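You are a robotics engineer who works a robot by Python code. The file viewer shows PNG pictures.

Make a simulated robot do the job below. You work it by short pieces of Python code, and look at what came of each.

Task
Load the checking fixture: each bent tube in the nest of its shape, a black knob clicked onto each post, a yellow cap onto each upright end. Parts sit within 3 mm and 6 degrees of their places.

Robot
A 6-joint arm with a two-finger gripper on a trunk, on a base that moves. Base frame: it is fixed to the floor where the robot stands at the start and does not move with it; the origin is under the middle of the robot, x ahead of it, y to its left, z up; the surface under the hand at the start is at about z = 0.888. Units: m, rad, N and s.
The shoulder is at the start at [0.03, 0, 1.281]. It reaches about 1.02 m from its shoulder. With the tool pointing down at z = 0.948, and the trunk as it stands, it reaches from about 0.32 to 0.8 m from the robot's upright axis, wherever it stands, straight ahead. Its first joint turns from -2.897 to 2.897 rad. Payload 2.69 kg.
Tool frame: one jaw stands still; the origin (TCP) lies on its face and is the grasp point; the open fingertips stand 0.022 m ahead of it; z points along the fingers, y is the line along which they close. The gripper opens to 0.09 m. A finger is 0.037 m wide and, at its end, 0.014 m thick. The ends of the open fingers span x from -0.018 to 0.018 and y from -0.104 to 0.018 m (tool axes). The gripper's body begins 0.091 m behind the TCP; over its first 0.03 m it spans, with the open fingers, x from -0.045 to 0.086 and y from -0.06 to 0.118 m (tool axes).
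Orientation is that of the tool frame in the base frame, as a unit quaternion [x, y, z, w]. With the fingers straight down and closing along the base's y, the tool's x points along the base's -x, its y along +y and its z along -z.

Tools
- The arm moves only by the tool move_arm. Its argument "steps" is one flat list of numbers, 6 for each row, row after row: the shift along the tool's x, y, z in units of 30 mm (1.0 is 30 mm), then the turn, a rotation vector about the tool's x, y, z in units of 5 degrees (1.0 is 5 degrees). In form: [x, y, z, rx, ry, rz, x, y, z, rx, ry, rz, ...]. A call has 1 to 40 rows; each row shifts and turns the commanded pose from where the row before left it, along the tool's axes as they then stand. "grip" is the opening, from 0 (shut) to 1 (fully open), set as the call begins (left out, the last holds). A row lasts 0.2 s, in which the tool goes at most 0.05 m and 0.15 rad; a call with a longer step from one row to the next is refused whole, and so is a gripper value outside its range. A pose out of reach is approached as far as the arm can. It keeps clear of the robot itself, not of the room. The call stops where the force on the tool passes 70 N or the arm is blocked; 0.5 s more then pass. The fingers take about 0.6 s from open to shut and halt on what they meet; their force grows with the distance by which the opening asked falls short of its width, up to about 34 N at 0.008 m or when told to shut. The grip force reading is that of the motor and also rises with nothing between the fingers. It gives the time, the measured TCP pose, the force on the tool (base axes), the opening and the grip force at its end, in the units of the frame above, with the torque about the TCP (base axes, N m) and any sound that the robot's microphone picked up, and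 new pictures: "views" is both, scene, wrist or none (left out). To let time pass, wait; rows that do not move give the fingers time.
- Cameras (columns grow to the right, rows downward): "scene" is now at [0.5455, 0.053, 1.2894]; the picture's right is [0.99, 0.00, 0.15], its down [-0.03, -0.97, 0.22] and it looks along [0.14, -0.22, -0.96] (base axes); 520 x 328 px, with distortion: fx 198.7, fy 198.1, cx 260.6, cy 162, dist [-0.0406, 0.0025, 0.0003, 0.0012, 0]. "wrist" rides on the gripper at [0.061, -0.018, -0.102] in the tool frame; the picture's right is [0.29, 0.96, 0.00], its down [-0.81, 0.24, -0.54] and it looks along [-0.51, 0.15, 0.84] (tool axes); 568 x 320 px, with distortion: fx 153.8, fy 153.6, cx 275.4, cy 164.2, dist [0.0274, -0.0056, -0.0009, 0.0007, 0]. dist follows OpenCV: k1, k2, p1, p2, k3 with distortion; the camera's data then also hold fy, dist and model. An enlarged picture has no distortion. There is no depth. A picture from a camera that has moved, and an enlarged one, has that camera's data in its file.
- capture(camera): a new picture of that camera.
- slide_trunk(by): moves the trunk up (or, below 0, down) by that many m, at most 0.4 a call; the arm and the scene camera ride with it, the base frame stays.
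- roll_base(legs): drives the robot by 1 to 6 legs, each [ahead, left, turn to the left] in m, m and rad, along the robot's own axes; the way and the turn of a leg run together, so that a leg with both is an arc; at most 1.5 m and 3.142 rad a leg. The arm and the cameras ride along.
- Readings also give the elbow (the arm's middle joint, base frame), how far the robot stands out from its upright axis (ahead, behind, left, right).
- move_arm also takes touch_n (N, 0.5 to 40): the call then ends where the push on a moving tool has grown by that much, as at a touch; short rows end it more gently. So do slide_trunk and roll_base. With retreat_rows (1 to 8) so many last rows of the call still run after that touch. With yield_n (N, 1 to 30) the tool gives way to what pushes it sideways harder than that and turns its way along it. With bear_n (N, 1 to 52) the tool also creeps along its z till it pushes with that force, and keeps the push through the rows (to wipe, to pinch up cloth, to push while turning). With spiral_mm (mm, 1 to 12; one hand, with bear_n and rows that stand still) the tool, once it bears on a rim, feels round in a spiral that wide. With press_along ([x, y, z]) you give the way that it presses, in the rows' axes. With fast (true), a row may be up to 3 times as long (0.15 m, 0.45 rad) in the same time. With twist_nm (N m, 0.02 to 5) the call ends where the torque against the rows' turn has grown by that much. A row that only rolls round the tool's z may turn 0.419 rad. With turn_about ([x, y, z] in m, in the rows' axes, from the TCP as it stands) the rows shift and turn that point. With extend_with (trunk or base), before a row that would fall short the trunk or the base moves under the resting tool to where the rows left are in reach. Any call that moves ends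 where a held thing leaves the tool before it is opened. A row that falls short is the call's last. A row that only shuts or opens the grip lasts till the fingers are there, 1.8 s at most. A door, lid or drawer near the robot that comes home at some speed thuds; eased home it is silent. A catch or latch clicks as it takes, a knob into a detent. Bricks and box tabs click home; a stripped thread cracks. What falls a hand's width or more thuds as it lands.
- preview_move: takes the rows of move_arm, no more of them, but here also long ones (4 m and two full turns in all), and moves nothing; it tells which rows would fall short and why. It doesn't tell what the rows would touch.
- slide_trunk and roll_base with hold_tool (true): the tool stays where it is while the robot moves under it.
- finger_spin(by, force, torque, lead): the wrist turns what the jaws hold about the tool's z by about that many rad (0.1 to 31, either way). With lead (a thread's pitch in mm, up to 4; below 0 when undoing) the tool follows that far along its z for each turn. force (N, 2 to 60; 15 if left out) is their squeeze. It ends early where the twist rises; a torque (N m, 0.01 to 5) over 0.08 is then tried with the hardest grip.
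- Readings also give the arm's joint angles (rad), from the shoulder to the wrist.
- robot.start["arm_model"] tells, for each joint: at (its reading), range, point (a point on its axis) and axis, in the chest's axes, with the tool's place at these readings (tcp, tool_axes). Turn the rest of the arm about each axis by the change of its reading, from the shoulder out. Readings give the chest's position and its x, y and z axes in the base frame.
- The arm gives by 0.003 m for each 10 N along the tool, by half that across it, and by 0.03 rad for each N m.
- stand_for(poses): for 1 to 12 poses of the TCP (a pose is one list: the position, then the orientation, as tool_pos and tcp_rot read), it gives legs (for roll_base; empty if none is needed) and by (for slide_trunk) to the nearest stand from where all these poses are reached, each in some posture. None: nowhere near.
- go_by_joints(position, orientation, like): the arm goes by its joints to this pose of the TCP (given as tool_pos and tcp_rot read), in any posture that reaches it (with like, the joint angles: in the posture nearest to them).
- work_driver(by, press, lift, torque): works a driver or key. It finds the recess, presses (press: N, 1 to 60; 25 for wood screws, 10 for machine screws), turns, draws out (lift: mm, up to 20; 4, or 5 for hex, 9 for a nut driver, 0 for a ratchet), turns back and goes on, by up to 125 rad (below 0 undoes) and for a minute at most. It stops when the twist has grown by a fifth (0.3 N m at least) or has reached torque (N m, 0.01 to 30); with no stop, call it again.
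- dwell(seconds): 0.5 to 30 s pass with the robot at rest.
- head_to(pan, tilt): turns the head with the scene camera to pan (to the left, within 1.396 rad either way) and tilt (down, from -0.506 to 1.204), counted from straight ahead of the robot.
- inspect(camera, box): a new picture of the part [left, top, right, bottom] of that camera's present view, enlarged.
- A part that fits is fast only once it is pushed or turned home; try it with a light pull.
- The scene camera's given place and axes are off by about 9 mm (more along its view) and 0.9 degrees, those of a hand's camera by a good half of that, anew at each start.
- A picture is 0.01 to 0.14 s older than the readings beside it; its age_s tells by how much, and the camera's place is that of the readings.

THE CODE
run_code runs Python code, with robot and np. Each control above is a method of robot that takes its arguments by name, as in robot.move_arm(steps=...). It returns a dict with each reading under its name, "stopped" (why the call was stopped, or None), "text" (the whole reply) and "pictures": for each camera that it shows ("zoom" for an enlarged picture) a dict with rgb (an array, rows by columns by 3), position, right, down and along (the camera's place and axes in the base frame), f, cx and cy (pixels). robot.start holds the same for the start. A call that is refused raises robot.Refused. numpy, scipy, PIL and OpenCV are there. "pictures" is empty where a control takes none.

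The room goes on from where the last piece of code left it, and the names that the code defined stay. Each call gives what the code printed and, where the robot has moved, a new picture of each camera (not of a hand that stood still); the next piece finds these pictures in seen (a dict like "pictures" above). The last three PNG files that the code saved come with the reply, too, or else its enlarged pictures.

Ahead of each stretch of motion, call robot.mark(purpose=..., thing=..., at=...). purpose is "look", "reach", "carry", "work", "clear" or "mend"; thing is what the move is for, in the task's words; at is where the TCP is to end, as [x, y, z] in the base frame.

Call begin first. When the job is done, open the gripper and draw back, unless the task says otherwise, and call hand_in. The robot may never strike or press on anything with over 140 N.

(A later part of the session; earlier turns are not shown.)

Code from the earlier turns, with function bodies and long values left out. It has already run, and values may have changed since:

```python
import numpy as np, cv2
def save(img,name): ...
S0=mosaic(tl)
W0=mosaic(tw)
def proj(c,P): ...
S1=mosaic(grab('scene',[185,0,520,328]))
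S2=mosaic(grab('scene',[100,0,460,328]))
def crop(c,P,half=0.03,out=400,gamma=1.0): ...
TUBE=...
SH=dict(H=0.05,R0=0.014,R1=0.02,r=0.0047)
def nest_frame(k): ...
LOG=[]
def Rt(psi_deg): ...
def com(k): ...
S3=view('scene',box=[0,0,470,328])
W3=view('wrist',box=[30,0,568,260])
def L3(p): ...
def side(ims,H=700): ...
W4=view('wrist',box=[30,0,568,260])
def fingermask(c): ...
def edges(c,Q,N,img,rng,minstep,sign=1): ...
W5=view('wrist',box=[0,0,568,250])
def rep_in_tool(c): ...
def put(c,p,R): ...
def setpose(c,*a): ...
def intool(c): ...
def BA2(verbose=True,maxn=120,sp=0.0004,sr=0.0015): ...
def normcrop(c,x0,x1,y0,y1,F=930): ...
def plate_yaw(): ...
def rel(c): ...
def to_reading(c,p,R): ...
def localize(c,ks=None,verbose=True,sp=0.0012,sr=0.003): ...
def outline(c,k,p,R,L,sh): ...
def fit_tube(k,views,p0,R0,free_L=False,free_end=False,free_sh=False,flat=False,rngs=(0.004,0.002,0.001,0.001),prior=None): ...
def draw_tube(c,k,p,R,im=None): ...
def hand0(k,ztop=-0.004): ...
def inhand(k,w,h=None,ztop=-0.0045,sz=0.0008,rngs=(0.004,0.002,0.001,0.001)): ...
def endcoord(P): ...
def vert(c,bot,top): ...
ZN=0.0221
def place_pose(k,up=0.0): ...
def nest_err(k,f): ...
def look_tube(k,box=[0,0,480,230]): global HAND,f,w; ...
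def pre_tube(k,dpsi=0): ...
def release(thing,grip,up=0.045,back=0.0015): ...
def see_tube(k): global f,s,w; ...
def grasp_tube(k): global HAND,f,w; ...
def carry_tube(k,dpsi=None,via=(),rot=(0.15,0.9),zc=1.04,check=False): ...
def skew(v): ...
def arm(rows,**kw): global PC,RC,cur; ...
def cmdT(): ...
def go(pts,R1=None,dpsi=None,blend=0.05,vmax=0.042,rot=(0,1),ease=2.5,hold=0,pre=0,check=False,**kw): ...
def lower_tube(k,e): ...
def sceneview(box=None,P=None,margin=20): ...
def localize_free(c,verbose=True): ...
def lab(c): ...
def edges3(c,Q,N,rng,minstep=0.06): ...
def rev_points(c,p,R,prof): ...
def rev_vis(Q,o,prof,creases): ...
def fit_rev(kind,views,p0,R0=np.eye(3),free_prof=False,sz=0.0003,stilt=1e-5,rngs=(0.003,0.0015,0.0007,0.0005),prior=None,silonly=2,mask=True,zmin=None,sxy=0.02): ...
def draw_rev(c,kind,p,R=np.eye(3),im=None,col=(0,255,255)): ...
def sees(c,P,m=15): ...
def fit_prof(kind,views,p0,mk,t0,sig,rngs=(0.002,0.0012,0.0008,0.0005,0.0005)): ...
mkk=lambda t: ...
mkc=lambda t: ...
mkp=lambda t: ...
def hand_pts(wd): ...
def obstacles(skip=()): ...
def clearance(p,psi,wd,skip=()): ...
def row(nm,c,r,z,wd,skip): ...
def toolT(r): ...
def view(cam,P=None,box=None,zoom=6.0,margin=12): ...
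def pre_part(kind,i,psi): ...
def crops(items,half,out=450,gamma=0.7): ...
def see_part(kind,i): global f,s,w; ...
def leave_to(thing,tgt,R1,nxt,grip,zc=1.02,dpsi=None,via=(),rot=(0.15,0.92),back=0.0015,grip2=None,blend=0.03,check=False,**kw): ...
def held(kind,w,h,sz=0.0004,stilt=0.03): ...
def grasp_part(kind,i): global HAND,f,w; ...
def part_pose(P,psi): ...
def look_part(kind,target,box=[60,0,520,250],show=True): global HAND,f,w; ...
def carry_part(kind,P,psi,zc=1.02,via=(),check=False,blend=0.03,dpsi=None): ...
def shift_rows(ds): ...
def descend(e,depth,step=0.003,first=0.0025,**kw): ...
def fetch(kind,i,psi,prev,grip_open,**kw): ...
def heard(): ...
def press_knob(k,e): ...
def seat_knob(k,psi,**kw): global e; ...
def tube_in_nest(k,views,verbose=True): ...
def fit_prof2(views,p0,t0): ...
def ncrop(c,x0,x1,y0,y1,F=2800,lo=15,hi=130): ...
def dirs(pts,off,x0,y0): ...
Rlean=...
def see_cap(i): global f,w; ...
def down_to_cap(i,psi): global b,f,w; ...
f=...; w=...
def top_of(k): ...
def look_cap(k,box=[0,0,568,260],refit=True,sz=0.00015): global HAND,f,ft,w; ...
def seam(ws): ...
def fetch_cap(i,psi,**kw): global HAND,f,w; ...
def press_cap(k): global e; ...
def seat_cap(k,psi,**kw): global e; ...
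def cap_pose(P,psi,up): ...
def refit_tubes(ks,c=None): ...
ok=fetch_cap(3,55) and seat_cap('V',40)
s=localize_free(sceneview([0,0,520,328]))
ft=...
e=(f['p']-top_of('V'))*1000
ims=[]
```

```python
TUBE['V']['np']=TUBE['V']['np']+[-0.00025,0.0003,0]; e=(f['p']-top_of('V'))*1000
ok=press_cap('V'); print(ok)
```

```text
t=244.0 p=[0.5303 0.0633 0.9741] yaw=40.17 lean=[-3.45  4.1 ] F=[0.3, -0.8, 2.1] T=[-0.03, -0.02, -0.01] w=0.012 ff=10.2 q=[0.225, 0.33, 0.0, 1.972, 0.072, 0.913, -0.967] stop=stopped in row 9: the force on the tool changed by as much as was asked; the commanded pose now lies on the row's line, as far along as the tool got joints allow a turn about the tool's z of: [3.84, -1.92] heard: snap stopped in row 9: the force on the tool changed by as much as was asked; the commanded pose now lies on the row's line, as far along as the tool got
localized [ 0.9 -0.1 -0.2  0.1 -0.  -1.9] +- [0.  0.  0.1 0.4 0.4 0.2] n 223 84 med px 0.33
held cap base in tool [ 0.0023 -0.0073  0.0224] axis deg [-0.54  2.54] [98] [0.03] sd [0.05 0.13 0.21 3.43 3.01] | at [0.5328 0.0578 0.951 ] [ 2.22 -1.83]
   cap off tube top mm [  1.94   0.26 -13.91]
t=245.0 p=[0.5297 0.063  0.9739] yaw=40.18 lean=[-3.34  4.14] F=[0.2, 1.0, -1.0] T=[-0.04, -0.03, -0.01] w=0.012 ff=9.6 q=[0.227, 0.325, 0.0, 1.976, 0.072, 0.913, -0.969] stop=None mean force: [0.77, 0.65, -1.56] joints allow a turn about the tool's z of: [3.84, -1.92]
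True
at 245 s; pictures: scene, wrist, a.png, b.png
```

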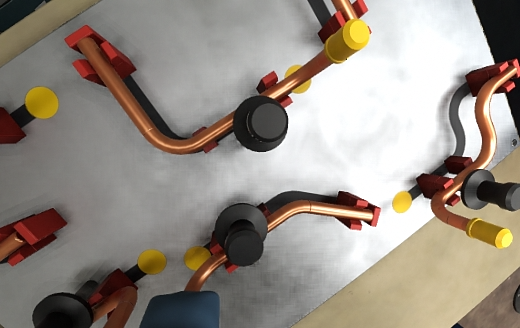

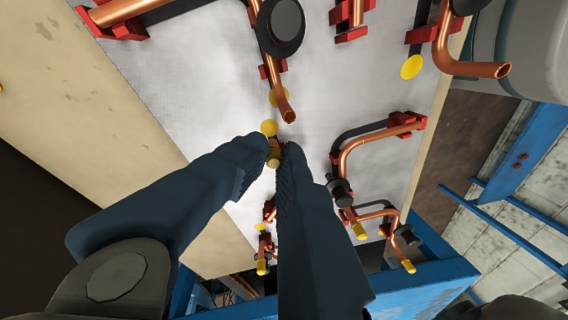

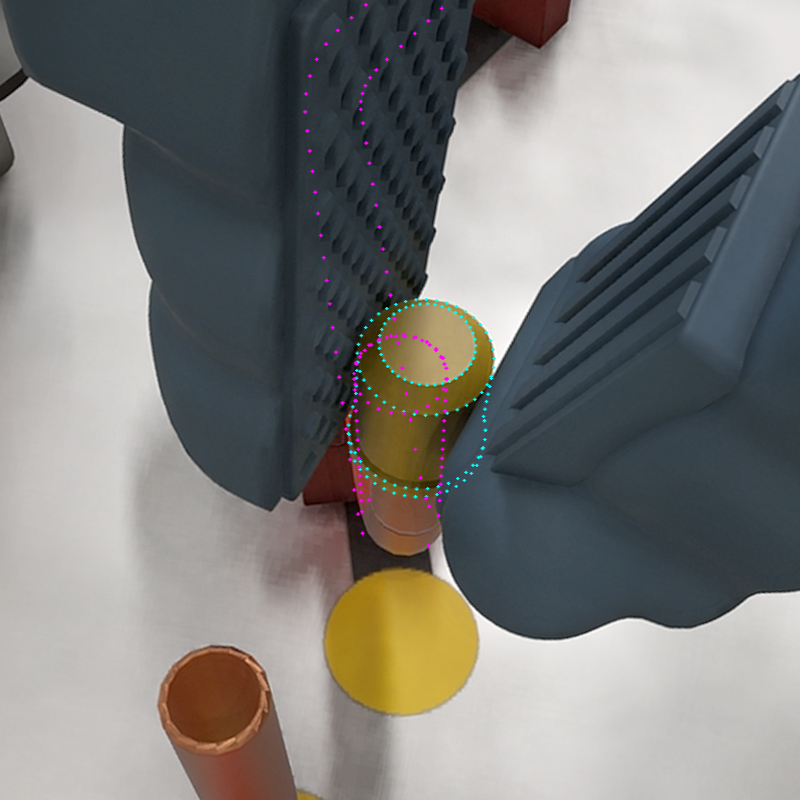

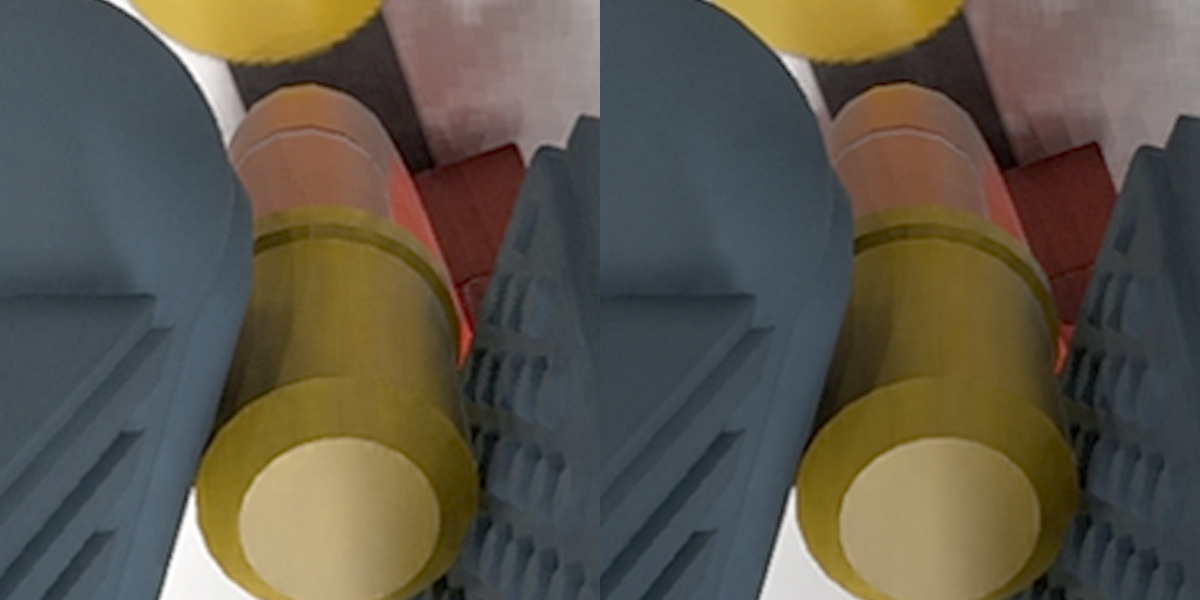

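```python
_look_cap=look_cap
def look_cap(k,box=[0,0,568,260],refit=True,sz=0.00015):
    global ft,s
    e=_look_cap(k,box,False,sz)
    if refit:
        s=localize_free(sceneview([0,0,520,328])); ft=tube_in_nest(k,[s,w])
        if ft['n'][0]+ft['n'][1]>30: TUBE[k]['np'],TUBE[k]['nR']=ft['p'],ft['R']
        ft['n'][0]+=ft['n'][1]; ft['med'][0]=min(m for m in ft['med'] if m is not None)
        e=(f['p']-top_of(k))*1000; print('   cap off tube top (both views) mm',e.round(2))
    return e
ok=fetch_cap(2,40) and seat_cap('La',40); print(ok)
```

```text
t=246.2 p=[0.5294 0.0645 0.9767] yaw=40.17 lean=[-3.49  4.21] F=[-0.3, 1.3, -0.2] T=[0.0, -0.03, -0.03] w=0.0212 ff=0.0 q=[0.225, 0.321, 0.0, 1.976, 0.073, 0.916, -0.967] stop=None joints allow a turn about the tool's z of: [3.84, -1.92]
t=249.0 p=[ 0.7235 -0.1171  0.9278] yaw=40.13 lean=[-2.77  3.25] F=[1.0, 0.5, -0.9] T=[-0.01, 0.0, 0.0] w=0.0212 ff=0.1 q=[0.41, 0.925, 0.0, 1.035, 0.033, 1.244, -1.119] stop=None joints allow a turn about the tool's z of: [4.014, -1.745]
   err mm [-0.7  0.9 -1.2] rot deg [0.2  0.2  0.13] rows 12
cap 2 [ 0.7291 -0.1217  0.8785] [135] [0.04] moved mm [ 0.4  1.6 -0.6] base in tool [-0.0013 -0.0108  0.0486]
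t=251.1 p=[ 0.7244 -0.1175  0.9028] yaw=40.13 lean=[-2.92  3.32] F=[0.2, 1.8, 1.4] T=[0.14, -0.08, 0.01] w=0.0212 ff=0.0 q=[0.41, 0.955, 0.0, 1.049, 0.035, 1.203, -1.121] stop=stopped in row 7: the force on the tool changed by as much as was asked; the commanded pose now lies on the row's line, as far along as the tool got joints allow a turn about the tool's z of: [4.014, -1.745] stopped in row 7: the force on the tool changed by as much as was asked; the commanded pose now lies on the row's line, as far along as the tool got
before closing: base in tool [ 0.0001 -0.0091  0.0229] [ 0.7291 -0.1232  0.8793] [135] [0.04] tip over table 0.0018
t=252.4 p=[ 0.7246 -0.1171  0.9031] yaw=40.02 lean=[-2.51  2.87] F=[0.3, -0.8, -0.2] T=[0.04, 0.03, -0.02] w=0.0126 ff=11.3 q=[0.408, 0.949, 0.0, 1.058, 0.031, 1.192, -1.117] stop=None mean force: [0.19, 0.29, 0.03] joints allow a turn about the tool's z of: [4.014, -1.745]
held cap base in tool [ 0.0001 -0.0078  0.0223] axis deg [0.27 4.35] [104] [0.05] sd [0.05 0.1  0.15 3.61 2.94] | at [ 0.7286 -0.122   0.8803] [-0.49  0.29]
t=255.2 p=[0.5009 0.0394 0.9966] yaw=40.13 lean=[-2.92  3.32] F=[0.5, -0.2, 0.1] T=[0.01, -0.01, -0.04] w=0.0126 ff=11.5 q=[0.286, 0.241, 0.0, 2.03, 0.051, 0.932, -1.016] stop=None joints allow a turn about the tool's z of: [4.014, -1.92]
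   err mm [ 1.   0.5 -0.7] rot deg [ 0.17 -0.09  0.13] rows 12
localized [-0.3 -0.1 -0.3 -0.2 -1.3  0. ] +- [0.1 0.1 0.1 0.5 0.5 0.2] n 165 113 med px 0.23
held cap base in tool [ 0.     -0.0079  0.0223] axis deg [0.29 4.56] [102] [0.03] sd [0.04 0.09 0.12 3.27 2.41] | at [0.5046 0.0346 0.9734] [-0.32 -0.01]
   cap off tube top mm [0.85 0.46 8.  ]
localized [ 0.6  0.4 -0.1  0.3  0.3  0.5] +- [0.  0.  0.  0.3 0.3 0.1] n 249 158 med px 0.38
La off nest mm [ 0.21 -0.34  0.62] [ 0. -0. -0.] [16, 54] [(0, 0), (1, 0)] [0.12, 0.12] sd [0.05 0.08 0.19]
   cap off tube top (both views) mm [0.95 0.57 8.28]
t=257.8 p=[0.4989 0.0394 0.9744] yaw=40.13 lean=[-2.81  3.36] F=[0.2, 1.1, 1.9] T=[-0.02, -0.04, 0.0] w=0.0126 ff=11.1 q=[0.288, 0.271, 0.0, 2.059, 0.054, 0.873, -1.021] stop=stopped in row 9: the force on the tool changed by as much as was asked; the commanded pose now lies on the row's line, as far along as the tool got joints allow a turn about the tool's z of: [4.014, -1.92] heard: snap stopped in row 9: the force on the tool changed by as much as was asked; the commanded pose now lies on the row's line, as far along as the tool got
localized [ 0.1 -0.2  0.1 -1.1 -0.5  0.2] +- [0.1 0.  0.1 0.5 0.5 0.2] n 146 107 med px 0.24
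held cap base in tool [ 0.0001 -0.0079  0.0223] axis deg [-0.02  4.59] [100] [0.03] sd [0.06 0.13 0.22 3.32 2.6 ] | at [0.5028 0.0344 0.9517] [-0.16  0.23]
   cap off tube top mm [ -0.78   0.39 -13.4 ]
t=258.8 p=[0.4984 0.0387 0.977 ] yaw=40.28 lean=[-2.82  3.36] F=[-1.0, -0.3, -0.6] T=[0.03, 0.01, 0.03] w=0.0126 ff=11.1 q=[0.29, 0.269, 0.0, 2.056, 0.054, 0.878, -1.025] stop=None mean force: [-0.07, -0.14, -0.65] joints allow a turn about the tool's z of: [4.014, -1.92]
True
at 259 s; pictures: scene, wrist, a.png, b.png
```

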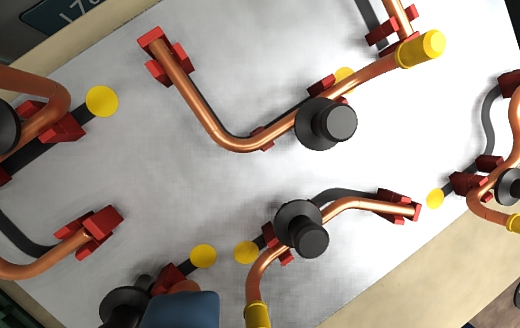

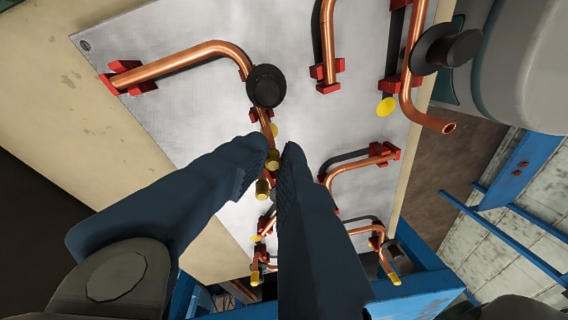

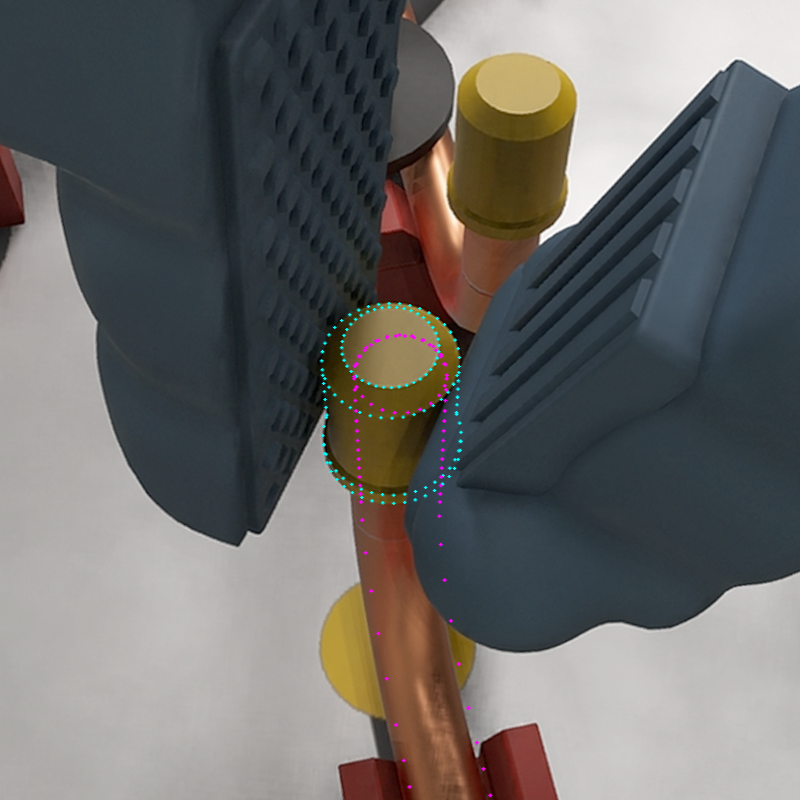

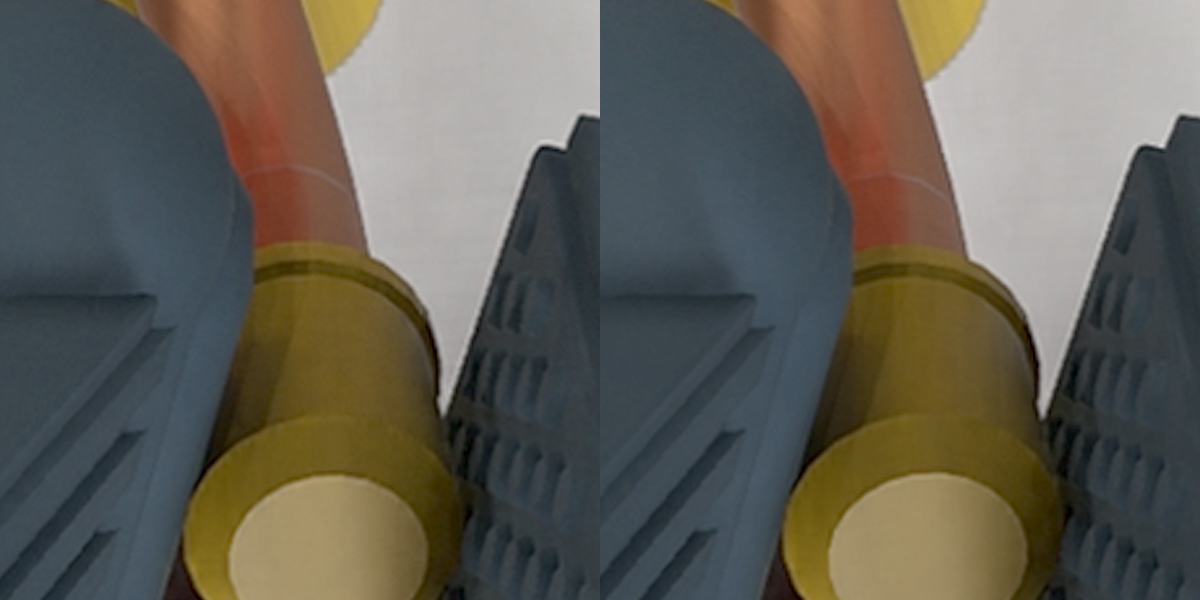

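```python
refit_tubes(['U'],w)
ok=fetch_cap(1,45); print(ok)
if ok: carry_part('cap',top_of('U')+[0,0,-0.014],60,zc=1.02,blend=[0.04,0.018],check=True)
```

```text
U off nest mm [-0.88  0.09  0.37] [-0.   -0.    0.48] [77] [(10, 0)] [0.13] sd [0.14 0.19 0.16]
t=259.9 p=[0.4973 0.0384 0.9763] yaw=40.28 lean=[-2.82  3.36] F=[0.4, 1.1, -0.2] T=[0.03, -0.02, 0.01] w=0.0217 ff=0.1 q=[0.29, 0.269, 0.0, 2.058, 0.054, 0.878, -1.023] stop=None joints allow a turn about the tool's z of: [4.014, -1.92]
t=262.8 p=[ 0.7139 -0.2013  1.0053] yaw=44.81 lean=[-2.88  2.78] F=[-0.1, 0.2, -1.2] T=[-0.03, 0.04, 0.04] w=0.0217 ff=0.1 q=[0.517, 0.986, 0.0, 0.71, 0.017, 1.508, -1.297] stop=stopped in row 13: the force on the tool passed its limit at 126 N (the readings are from after the stop); the commanded pose is now the measured one joints allow a turn about the tool's z of: [4.189, -1.571] stops so far: 1, the hardest at 126 N stopped in row 13: the force on the tool passed its limit at 126 N (the readings are from after the stop); the commanded pose is now the measured one
   err mm [-10.7  13.7  76.3] rot deg [-0.06  0.06 -0.18] rows 14
False
at 263 s; hardest force stop 126 N; pictures: scene, wrist
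```

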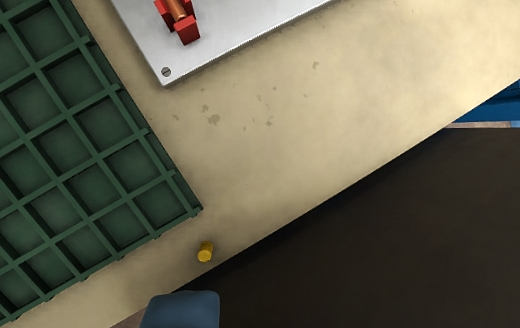

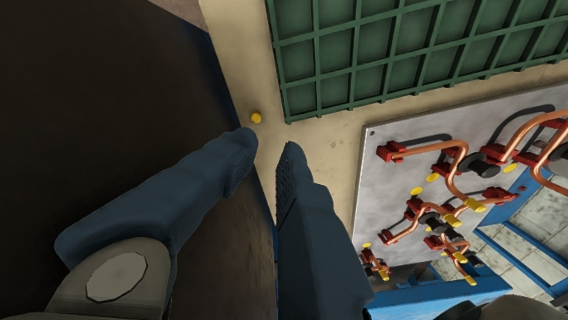

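```python
s=robot.capture(camera='scene'); w=robot.capture(camera='wrist')
import inspect as _i
print(s['text'])
from PIL import Image
def up(img,k): return np.array(Image.fromarray(img).resize((img.shape[1]*k,img.shape[0]*k),Image.LANCZOS))
save(up(s['pictures']['scene']['rgb'],3),'diag_scene.png')
save(up(w['pictures']['wrist']['rgb'],3),'diag_wrist.png')
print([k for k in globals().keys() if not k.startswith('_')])
```

```text
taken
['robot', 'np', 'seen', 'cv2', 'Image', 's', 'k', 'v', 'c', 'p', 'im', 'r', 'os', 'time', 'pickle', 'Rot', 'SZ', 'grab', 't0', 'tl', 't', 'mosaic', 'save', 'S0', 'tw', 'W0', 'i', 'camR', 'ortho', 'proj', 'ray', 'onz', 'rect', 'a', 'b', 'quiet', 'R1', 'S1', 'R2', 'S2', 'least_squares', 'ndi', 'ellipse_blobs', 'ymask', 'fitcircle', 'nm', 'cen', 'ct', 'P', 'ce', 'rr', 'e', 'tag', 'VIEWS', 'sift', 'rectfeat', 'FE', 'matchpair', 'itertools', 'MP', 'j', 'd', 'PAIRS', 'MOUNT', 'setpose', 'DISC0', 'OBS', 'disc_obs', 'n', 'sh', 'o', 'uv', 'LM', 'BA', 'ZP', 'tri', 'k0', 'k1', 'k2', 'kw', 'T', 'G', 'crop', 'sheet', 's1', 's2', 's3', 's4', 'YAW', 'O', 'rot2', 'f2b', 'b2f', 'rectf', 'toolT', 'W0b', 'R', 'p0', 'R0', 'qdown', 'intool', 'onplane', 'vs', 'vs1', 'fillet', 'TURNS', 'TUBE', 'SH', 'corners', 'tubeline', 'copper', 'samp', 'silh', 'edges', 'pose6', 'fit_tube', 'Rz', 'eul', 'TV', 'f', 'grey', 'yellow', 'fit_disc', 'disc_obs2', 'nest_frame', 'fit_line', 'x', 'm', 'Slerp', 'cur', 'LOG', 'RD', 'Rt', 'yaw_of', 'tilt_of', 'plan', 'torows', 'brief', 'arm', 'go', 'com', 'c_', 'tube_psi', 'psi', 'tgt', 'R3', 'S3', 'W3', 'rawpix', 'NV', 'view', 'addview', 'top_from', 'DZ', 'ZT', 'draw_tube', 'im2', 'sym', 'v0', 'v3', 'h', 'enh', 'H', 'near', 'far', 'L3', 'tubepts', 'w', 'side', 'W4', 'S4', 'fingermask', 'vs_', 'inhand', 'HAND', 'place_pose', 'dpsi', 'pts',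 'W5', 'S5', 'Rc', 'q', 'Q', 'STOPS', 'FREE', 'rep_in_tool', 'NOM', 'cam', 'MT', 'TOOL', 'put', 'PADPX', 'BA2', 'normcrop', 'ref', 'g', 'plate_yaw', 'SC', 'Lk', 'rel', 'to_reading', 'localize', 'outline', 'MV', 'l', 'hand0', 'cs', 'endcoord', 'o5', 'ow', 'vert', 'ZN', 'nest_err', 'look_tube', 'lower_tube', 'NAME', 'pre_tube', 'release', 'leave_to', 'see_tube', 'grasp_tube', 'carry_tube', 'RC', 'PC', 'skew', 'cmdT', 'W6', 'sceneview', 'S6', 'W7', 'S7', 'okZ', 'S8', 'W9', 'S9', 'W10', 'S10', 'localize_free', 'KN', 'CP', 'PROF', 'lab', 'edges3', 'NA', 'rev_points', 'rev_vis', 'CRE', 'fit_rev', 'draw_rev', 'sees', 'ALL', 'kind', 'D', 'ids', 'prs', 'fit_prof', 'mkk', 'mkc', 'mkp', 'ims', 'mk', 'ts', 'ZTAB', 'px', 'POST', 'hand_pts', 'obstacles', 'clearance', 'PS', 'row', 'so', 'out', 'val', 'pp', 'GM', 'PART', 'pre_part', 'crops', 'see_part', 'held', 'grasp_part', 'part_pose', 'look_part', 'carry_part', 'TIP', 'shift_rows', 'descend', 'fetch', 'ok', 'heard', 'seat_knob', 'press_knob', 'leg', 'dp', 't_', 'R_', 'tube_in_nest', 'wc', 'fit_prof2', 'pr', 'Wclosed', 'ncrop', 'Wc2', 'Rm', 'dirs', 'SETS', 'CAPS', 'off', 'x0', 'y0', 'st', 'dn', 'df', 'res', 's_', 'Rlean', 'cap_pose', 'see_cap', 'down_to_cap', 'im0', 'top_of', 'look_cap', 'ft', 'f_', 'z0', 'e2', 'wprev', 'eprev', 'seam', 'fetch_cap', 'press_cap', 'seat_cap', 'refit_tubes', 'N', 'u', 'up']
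at 263 s; pictures: diag_scene.png, diag_wrist.png
```

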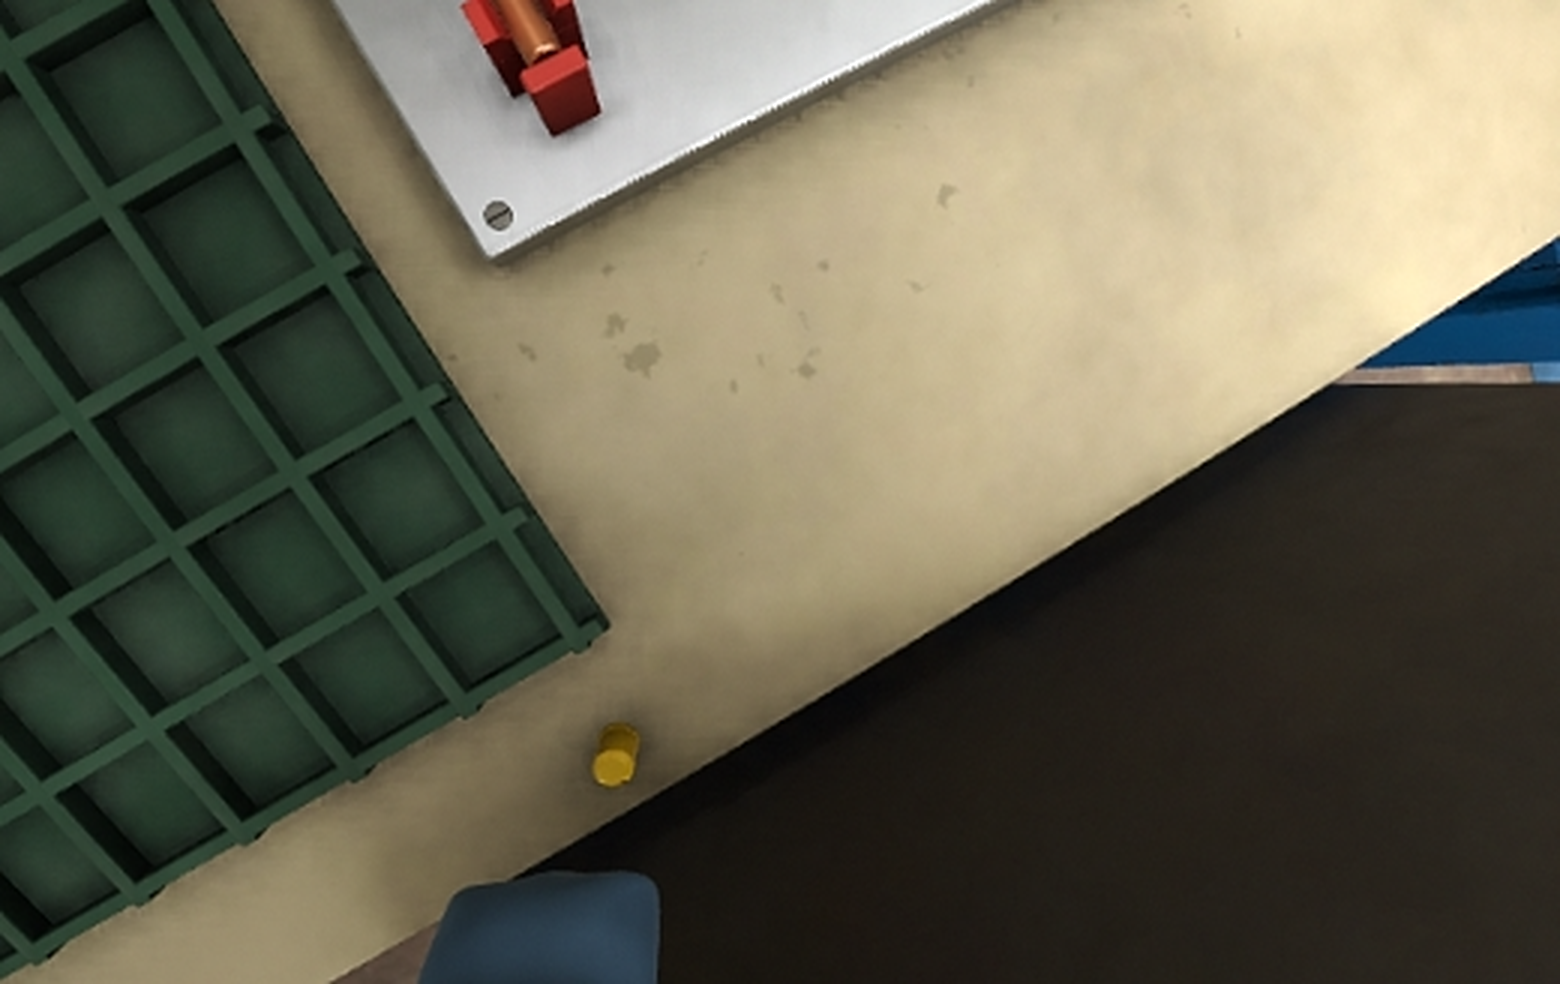

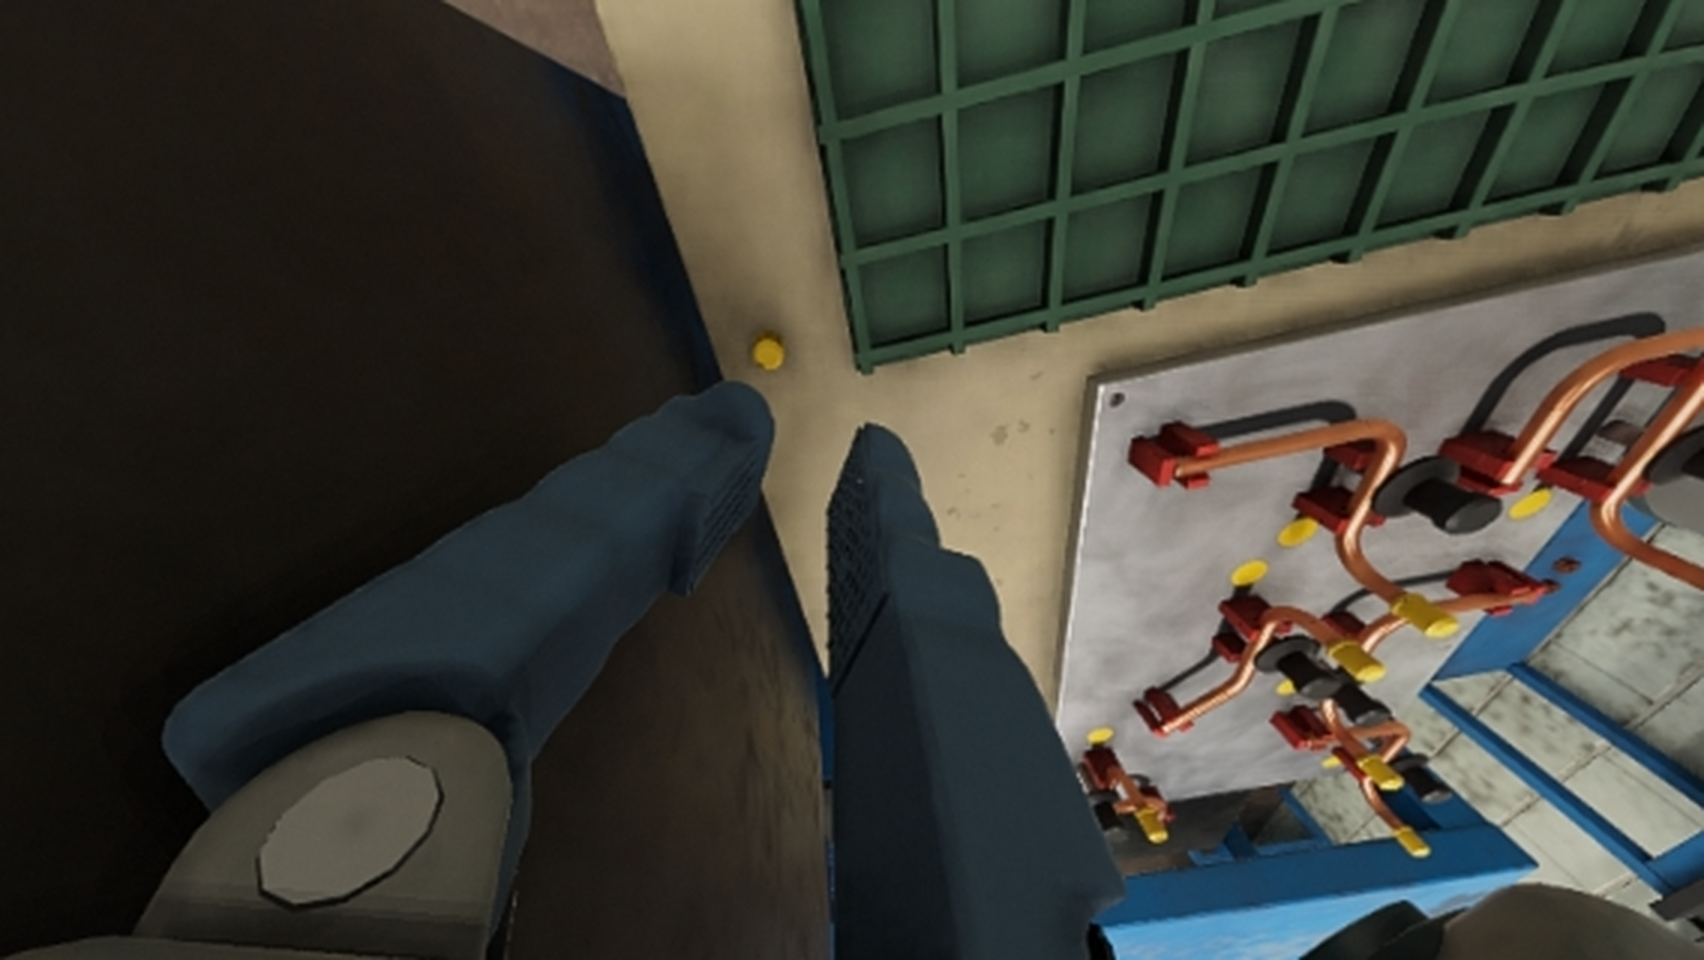

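```python
import inspect as ins
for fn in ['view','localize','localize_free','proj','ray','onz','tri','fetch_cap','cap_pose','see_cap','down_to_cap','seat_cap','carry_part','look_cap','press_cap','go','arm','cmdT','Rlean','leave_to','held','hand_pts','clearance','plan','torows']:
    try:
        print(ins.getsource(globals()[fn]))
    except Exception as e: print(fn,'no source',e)
print(type(LOG),len(LOG))
print(LOG[-1] if not isinstance(LOG[-1],dict) else {k:v for k,v in LOG[-1].items() if k!='pictures'})
```

```text
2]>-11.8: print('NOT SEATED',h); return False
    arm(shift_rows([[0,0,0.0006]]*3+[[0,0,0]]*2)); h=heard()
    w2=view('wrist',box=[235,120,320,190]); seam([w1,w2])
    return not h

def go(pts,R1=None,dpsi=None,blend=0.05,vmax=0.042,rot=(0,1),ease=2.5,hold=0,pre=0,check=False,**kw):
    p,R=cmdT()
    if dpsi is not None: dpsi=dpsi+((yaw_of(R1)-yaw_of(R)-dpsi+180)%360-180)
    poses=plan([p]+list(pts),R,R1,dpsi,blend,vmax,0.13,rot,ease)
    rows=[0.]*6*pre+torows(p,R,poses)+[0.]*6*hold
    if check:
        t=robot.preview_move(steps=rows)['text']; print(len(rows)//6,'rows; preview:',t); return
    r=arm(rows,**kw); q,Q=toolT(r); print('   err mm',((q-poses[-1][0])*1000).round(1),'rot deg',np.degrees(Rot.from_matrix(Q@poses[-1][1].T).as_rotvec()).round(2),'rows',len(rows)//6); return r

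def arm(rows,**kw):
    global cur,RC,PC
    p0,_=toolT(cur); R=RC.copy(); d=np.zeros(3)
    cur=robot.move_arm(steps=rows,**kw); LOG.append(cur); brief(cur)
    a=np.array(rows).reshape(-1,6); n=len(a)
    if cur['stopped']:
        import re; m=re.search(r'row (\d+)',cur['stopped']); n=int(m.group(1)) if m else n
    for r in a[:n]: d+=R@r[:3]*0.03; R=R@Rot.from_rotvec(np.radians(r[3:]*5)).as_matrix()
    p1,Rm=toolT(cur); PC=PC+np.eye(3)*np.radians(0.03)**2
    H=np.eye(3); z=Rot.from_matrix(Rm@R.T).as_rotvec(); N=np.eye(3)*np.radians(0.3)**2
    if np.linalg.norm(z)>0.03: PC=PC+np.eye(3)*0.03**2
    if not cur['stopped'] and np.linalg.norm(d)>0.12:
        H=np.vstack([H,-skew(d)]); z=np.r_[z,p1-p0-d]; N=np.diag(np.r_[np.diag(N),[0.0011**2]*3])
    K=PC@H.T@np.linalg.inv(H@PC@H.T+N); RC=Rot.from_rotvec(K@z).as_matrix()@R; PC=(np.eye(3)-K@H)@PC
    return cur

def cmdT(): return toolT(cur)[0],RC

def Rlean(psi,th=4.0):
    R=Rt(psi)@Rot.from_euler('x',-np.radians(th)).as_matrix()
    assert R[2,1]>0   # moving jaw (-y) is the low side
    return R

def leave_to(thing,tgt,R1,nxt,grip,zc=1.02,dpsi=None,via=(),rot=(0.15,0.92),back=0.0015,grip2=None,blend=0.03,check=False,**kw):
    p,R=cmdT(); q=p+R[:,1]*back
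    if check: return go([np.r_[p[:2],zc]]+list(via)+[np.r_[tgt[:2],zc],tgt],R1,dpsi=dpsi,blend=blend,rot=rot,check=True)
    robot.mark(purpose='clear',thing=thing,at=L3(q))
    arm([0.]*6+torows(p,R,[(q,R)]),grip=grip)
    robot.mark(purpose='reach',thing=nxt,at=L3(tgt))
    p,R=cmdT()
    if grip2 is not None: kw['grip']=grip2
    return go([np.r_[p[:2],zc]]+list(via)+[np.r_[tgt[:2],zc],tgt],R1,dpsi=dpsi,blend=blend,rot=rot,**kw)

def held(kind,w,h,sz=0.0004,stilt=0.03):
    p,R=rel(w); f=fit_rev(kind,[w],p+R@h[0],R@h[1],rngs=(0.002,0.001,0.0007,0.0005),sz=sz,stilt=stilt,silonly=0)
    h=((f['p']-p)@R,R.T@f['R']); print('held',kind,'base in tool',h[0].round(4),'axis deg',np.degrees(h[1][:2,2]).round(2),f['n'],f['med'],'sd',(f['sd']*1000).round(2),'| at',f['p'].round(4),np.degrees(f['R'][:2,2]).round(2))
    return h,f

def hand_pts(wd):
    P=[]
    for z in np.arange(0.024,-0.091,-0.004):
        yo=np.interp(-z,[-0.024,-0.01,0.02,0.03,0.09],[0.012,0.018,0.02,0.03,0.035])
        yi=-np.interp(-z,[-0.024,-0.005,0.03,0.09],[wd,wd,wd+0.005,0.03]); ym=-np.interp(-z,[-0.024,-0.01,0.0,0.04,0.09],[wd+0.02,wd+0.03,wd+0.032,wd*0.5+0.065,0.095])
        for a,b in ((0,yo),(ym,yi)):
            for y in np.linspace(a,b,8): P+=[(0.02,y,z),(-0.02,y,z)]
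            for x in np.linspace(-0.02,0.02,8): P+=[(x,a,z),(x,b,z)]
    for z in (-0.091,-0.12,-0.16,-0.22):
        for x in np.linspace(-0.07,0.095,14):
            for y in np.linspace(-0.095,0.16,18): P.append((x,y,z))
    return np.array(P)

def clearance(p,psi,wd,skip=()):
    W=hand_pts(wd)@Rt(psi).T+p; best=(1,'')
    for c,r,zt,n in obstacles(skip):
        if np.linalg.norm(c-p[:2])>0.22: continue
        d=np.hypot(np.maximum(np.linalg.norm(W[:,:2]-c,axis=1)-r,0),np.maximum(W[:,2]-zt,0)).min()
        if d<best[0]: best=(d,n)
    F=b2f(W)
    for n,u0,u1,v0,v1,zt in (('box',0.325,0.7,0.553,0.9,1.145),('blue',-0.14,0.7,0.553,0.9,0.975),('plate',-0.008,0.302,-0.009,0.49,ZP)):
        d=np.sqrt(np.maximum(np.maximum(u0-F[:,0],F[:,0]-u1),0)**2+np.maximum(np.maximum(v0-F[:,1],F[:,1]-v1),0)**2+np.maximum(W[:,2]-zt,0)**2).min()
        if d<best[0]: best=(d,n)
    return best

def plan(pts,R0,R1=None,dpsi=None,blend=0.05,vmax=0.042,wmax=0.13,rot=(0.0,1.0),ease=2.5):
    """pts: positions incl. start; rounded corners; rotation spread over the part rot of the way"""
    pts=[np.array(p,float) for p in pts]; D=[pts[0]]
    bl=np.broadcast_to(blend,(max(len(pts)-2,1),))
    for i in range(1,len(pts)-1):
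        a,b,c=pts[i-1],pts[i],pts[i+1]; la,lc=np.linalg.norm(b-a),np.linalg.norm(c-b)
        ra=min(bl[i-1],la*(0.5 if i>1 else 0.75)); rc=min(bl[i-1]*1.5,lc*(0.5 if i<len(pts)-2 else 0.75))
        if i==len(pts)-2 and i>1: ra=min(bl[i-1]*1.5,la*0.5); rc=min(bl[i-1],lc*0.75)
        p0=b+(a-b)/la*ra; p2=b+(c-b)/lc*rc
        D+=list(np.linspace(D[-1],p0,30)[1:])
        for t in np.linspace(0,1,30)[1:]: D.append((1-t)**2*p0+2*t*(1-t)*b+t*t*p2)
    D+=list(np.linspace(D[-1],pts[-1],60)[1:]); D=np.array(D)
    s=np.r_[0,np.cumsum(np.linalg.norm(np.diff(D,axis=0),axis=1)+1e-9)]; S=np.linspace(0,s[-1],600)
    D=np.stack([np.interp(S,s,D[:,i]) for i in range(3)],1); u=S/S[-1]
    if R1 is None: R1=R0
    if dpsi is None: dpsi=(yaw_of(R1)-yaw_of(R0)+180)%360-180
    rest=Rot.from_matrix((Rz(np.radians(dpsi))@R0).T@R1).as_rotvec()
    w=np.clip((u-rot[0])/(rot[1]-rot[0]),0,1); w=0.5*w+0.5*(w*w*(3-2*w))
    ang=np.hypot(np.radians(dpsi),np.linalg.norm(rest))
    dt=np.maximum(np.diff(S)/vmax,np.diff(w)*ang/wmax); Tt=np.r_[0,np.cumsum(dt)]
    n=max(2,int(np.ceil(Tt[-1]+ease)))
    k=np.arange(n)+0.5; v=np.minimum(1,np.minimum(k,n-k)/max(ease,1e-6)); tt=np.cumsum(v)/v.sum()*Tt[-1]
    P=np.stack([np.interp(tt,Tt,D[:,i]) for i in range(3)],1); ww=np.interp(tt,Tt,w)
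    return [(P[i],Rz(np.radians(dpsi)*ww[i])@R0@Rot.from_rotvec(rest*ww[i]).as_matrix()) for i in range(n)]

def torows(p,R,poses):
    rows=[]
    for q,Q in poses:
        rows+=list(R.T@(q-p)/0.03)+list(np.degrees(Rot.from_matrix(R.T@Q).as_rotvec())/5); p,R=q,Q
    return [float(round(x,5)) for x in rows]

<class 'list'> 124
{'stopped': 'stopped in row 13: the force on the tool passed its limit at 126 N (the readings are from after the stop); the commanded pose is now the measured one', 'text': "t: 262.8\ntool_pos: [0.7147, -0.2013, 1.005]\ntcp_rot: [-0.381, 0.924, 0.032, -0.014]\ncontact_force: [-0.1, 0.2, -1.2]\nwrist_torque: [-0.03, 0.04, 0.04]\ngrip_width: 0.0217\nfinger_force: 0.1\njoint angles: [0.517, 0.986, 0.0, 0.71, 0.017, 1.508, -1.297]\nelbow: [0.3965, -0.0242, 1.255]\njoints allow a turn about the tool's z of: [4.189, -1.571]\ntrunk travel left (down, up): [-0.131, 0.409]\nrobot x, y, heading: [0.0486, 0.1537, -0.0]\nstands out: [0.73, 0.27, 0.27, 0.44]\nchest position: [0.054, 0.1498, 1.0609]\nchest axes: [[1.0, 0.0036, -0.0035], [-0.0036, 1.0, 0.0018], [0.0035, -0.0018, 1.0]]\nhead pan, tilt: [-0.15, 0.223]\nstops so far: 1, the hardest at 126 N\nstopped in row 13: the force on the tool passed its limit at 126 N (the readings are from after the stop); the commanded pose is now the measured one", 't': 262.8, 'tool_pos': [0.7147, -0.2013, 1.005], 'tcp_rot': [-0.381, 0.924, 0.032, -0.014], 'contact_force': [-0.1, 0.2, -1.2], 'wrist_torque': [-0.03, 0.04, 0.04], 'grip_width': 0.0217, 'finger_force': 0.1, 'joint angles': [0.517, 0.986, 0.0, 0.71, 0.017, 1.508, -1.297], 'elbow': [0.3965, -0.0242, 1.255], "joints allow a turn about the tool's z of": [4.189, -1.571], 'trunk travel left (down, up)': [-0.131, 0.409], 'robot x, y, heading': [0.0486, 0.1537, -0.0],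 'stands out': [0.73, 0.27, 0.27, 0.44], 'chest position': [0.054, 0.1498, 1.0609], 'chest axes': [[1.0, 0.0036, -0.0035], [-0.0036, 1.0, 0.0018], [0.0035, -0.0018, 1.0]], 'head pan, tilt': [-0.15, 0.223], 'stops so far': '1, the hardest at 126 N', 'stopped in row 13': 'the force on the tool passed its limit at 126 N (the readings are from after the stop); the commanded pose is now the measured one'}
at 263 s; pictures: none, as the robot has not moved
```

```python
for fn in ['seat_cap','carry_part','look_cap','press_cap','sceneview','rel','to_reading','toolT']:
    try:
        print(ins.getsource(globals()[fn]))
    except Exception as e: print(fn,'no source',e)
print(S0.keys())
def gam(img,g=0.55): return (255*(img/255.)**g).astype(np.uint8)
A=[up(gam(v['rgb']),2) for v in (S0,S1,S2,S3)]
save(np.vstack([np.hstack(A[:2]),np.hstack(A[2:])]),'old_s.png')
A=[up(gam(v['rgb']),2) for v in (W0,W3,W4,W5)]
save(np.vstack([np.hstack(A[:2]),np.hstack(A[2:])]),'old_w.png')
```

```text
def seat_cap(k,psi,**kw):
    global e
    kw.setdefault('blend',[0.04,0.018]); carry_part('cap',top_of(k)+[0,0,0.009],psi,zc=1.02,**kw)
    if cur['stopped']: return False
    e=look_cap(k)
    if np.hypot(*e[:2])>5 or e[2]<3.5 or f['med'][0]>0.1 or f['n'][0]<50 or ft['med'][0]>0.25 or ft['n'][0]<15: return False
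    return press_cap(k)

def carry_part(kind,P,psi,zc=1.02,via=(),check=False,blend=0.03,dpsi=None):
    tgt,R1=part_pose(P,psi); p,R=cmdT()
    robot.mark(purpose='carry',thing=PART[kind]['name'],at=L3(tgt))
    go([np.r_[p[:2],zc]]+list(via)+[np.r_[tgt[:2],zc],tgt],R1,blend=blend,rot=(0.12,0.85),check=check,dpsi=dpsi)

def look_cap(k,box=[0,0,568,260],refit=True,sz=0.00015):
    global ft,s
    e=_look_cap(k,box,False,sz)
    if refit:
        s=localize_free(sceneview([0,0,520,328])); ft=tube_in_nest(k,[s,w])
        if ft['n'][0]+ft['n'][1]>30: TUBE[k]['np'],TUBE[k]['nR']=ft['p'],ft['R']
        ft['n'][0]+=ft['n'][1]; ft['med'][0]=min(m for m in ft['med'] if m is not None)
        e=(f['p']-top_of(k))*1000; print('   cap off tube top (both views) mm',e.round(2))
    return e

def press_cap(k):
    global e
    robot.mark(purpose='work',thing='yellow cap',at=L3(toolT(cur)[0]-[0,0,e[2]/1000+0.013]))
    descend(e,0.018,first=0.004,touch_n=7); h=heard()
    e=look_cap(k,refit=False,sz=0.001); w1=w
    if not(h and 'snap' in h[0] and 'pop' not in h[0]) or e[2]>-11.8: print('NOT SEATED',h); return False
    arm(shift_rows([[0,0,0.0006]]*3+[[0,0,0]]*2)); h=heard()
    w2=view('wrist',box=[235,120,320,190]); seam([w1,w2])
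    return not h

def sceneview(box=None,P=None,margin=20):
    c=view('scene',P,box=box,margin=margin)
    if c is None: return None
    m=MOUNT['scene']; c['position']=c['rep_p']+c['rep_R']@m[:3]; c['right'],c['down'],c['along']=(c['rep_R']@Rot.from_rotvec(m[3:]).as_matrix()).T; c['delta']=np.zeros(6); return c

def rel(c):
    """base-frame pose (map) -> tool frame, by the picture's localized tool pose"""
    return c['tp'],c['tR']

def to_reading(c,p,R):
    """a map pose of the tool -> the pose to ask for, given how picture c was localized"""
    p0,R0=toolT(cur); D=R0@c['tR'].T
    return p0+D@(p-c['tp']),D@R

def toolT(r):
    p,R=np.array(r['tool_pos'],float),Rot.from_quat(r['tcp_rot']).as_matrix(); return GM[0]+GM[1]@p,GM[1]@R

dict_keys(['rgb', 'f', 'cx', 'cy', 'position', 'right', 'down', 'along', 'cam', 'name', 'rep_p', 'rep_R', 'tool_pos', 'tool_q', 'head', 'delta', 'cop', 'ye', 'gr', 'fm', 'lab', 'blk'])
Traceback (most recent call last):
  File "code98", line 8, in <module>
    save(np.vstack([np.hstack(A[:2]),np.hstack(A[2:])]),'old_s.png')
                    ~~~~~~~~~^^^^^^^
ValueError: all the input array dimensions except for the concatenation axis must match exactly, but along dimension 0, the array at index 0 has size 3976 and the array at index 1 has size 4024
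at 263 s; pictures: none, as the robot has not moved
```

```python
def fit(img,W=1000,H=630):
    return np.array(Image.fromarray(img).resize((W,H),Image.LANCZOS))
for n_ in ['S0','S1','S2','S3','S4','S5','S6','S7','S8','S9','S10','W0','W3','W4','W5','W6','W7','W9','W10']:
    v=globals()[n_]; print(n_,v['rgb'].shape,v['position'].round(3),np.round(v['along'],2))
A=[fit(gam(v['rgb'])) for v in (S0,S1,S2,S3)]
save(np.vstack([np.hstack(A[:2]),np.hstack(A[2:])]),'old_s.png')
A=[fit(gam(v['rgb'])) for v in (W0,W3,W4,W5)]
save(np.vstack([np.hstack(A[:2]),np.hstack(A[2:])]),'old_w.png')
SX=sceneview([0,0,520,328]); WX=view('wrist',box=[0,0,568,320],zoom=3)
print(SX['rgb'].shape,WX['rgb'].shape,SX['position'],WX['position'])
save(np.vstack([fit(gam(SX['rgb'],0.45),1400,883),fit(gam(WX['rgb'],0.45),1400,790)]),'now.png')
```

```text
S0 (1988, 2055, 3) [0.553 0.063 1.298] [ 0.16 -0.22 -0.96]
S1 (2012, 2034, 3) [0.51  0.063 1.297] [-0.28 -0.22 -0.94]
S2 (1983, 2183, 3) [0.551 0.107 1.314] [ 0.16  0.25 -0.95]
S3 (2011, 2840, 3) [ 0.594 -0.085  1.061] [ 0.17 -0.2  -0.96]
S4 (2011, 2840, 3) [ 0.56  -0.069  1.048] [ 0.06 -0.26 -0.96]
S5 (2024, 2670, 3) [ 0.47  -0.025  1.058] [-0.06  0.26 -0.96]
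S6 (1168, 2377, 3) [0.482 0.502 1.09 ] [ 0.17 -0.2  -0.96]
S7 (1999, 3148, 3) [0.501 0.141 1.041] [ 0.22 -0.15 -0.96]
S8 (1427, 2386, 3) [0.341 0.002 1.051] [ 0.14 -0.23 -0.96]
S9 (1999, 3148, 3) [0.624 0.107 1.042] [-0.14  0.21 -0.97]
S10 (1999, 3148, 3) [0.624 0.108 1.028] [-0.15  0.21 -0.97]
W0 (1278, 2659, 3) [ 0.465 -0.064  1.331] [ 0.51  0.16 -0.85]
W3 (1557, 3200, 3) [ 0.514 -0.217  1.094] [ 0.5   0.2  -0.85]
W4 (1557, 3200, 3) [ 0.429 -0.151  1.081] [ 0.53 -0.05 -0.84]
W5 (1495, 3389, 3) [0.601 0.053 1.091] [-0.53  0.06 -0.85]
W6 (1788, 2390, 3) [0.389 0.377 1.119] [ 0.53  0.16 -0.83]
W7 (1372, 2852, 3) [ 0.442 -0.003  1.07 ] [ 0.47  0.29 -0.83]
W9 (1372, 2852, 3) [0.72  0.226 1.073] [-0.52 -0.14 -0.84]
W10 (1554, 3389, 3) [0.719 0.228 1.059] [-0.52 -0.14 -0.84]
(1999, 3148, 3) (957, 1701, 3) [ 0.66318405 -0.11580547  1.07812842] [ 0.69071636 -0.2692932   1.1032958 ]
at 263 s; pictures: old_s.png, old_w.png, now.png
```

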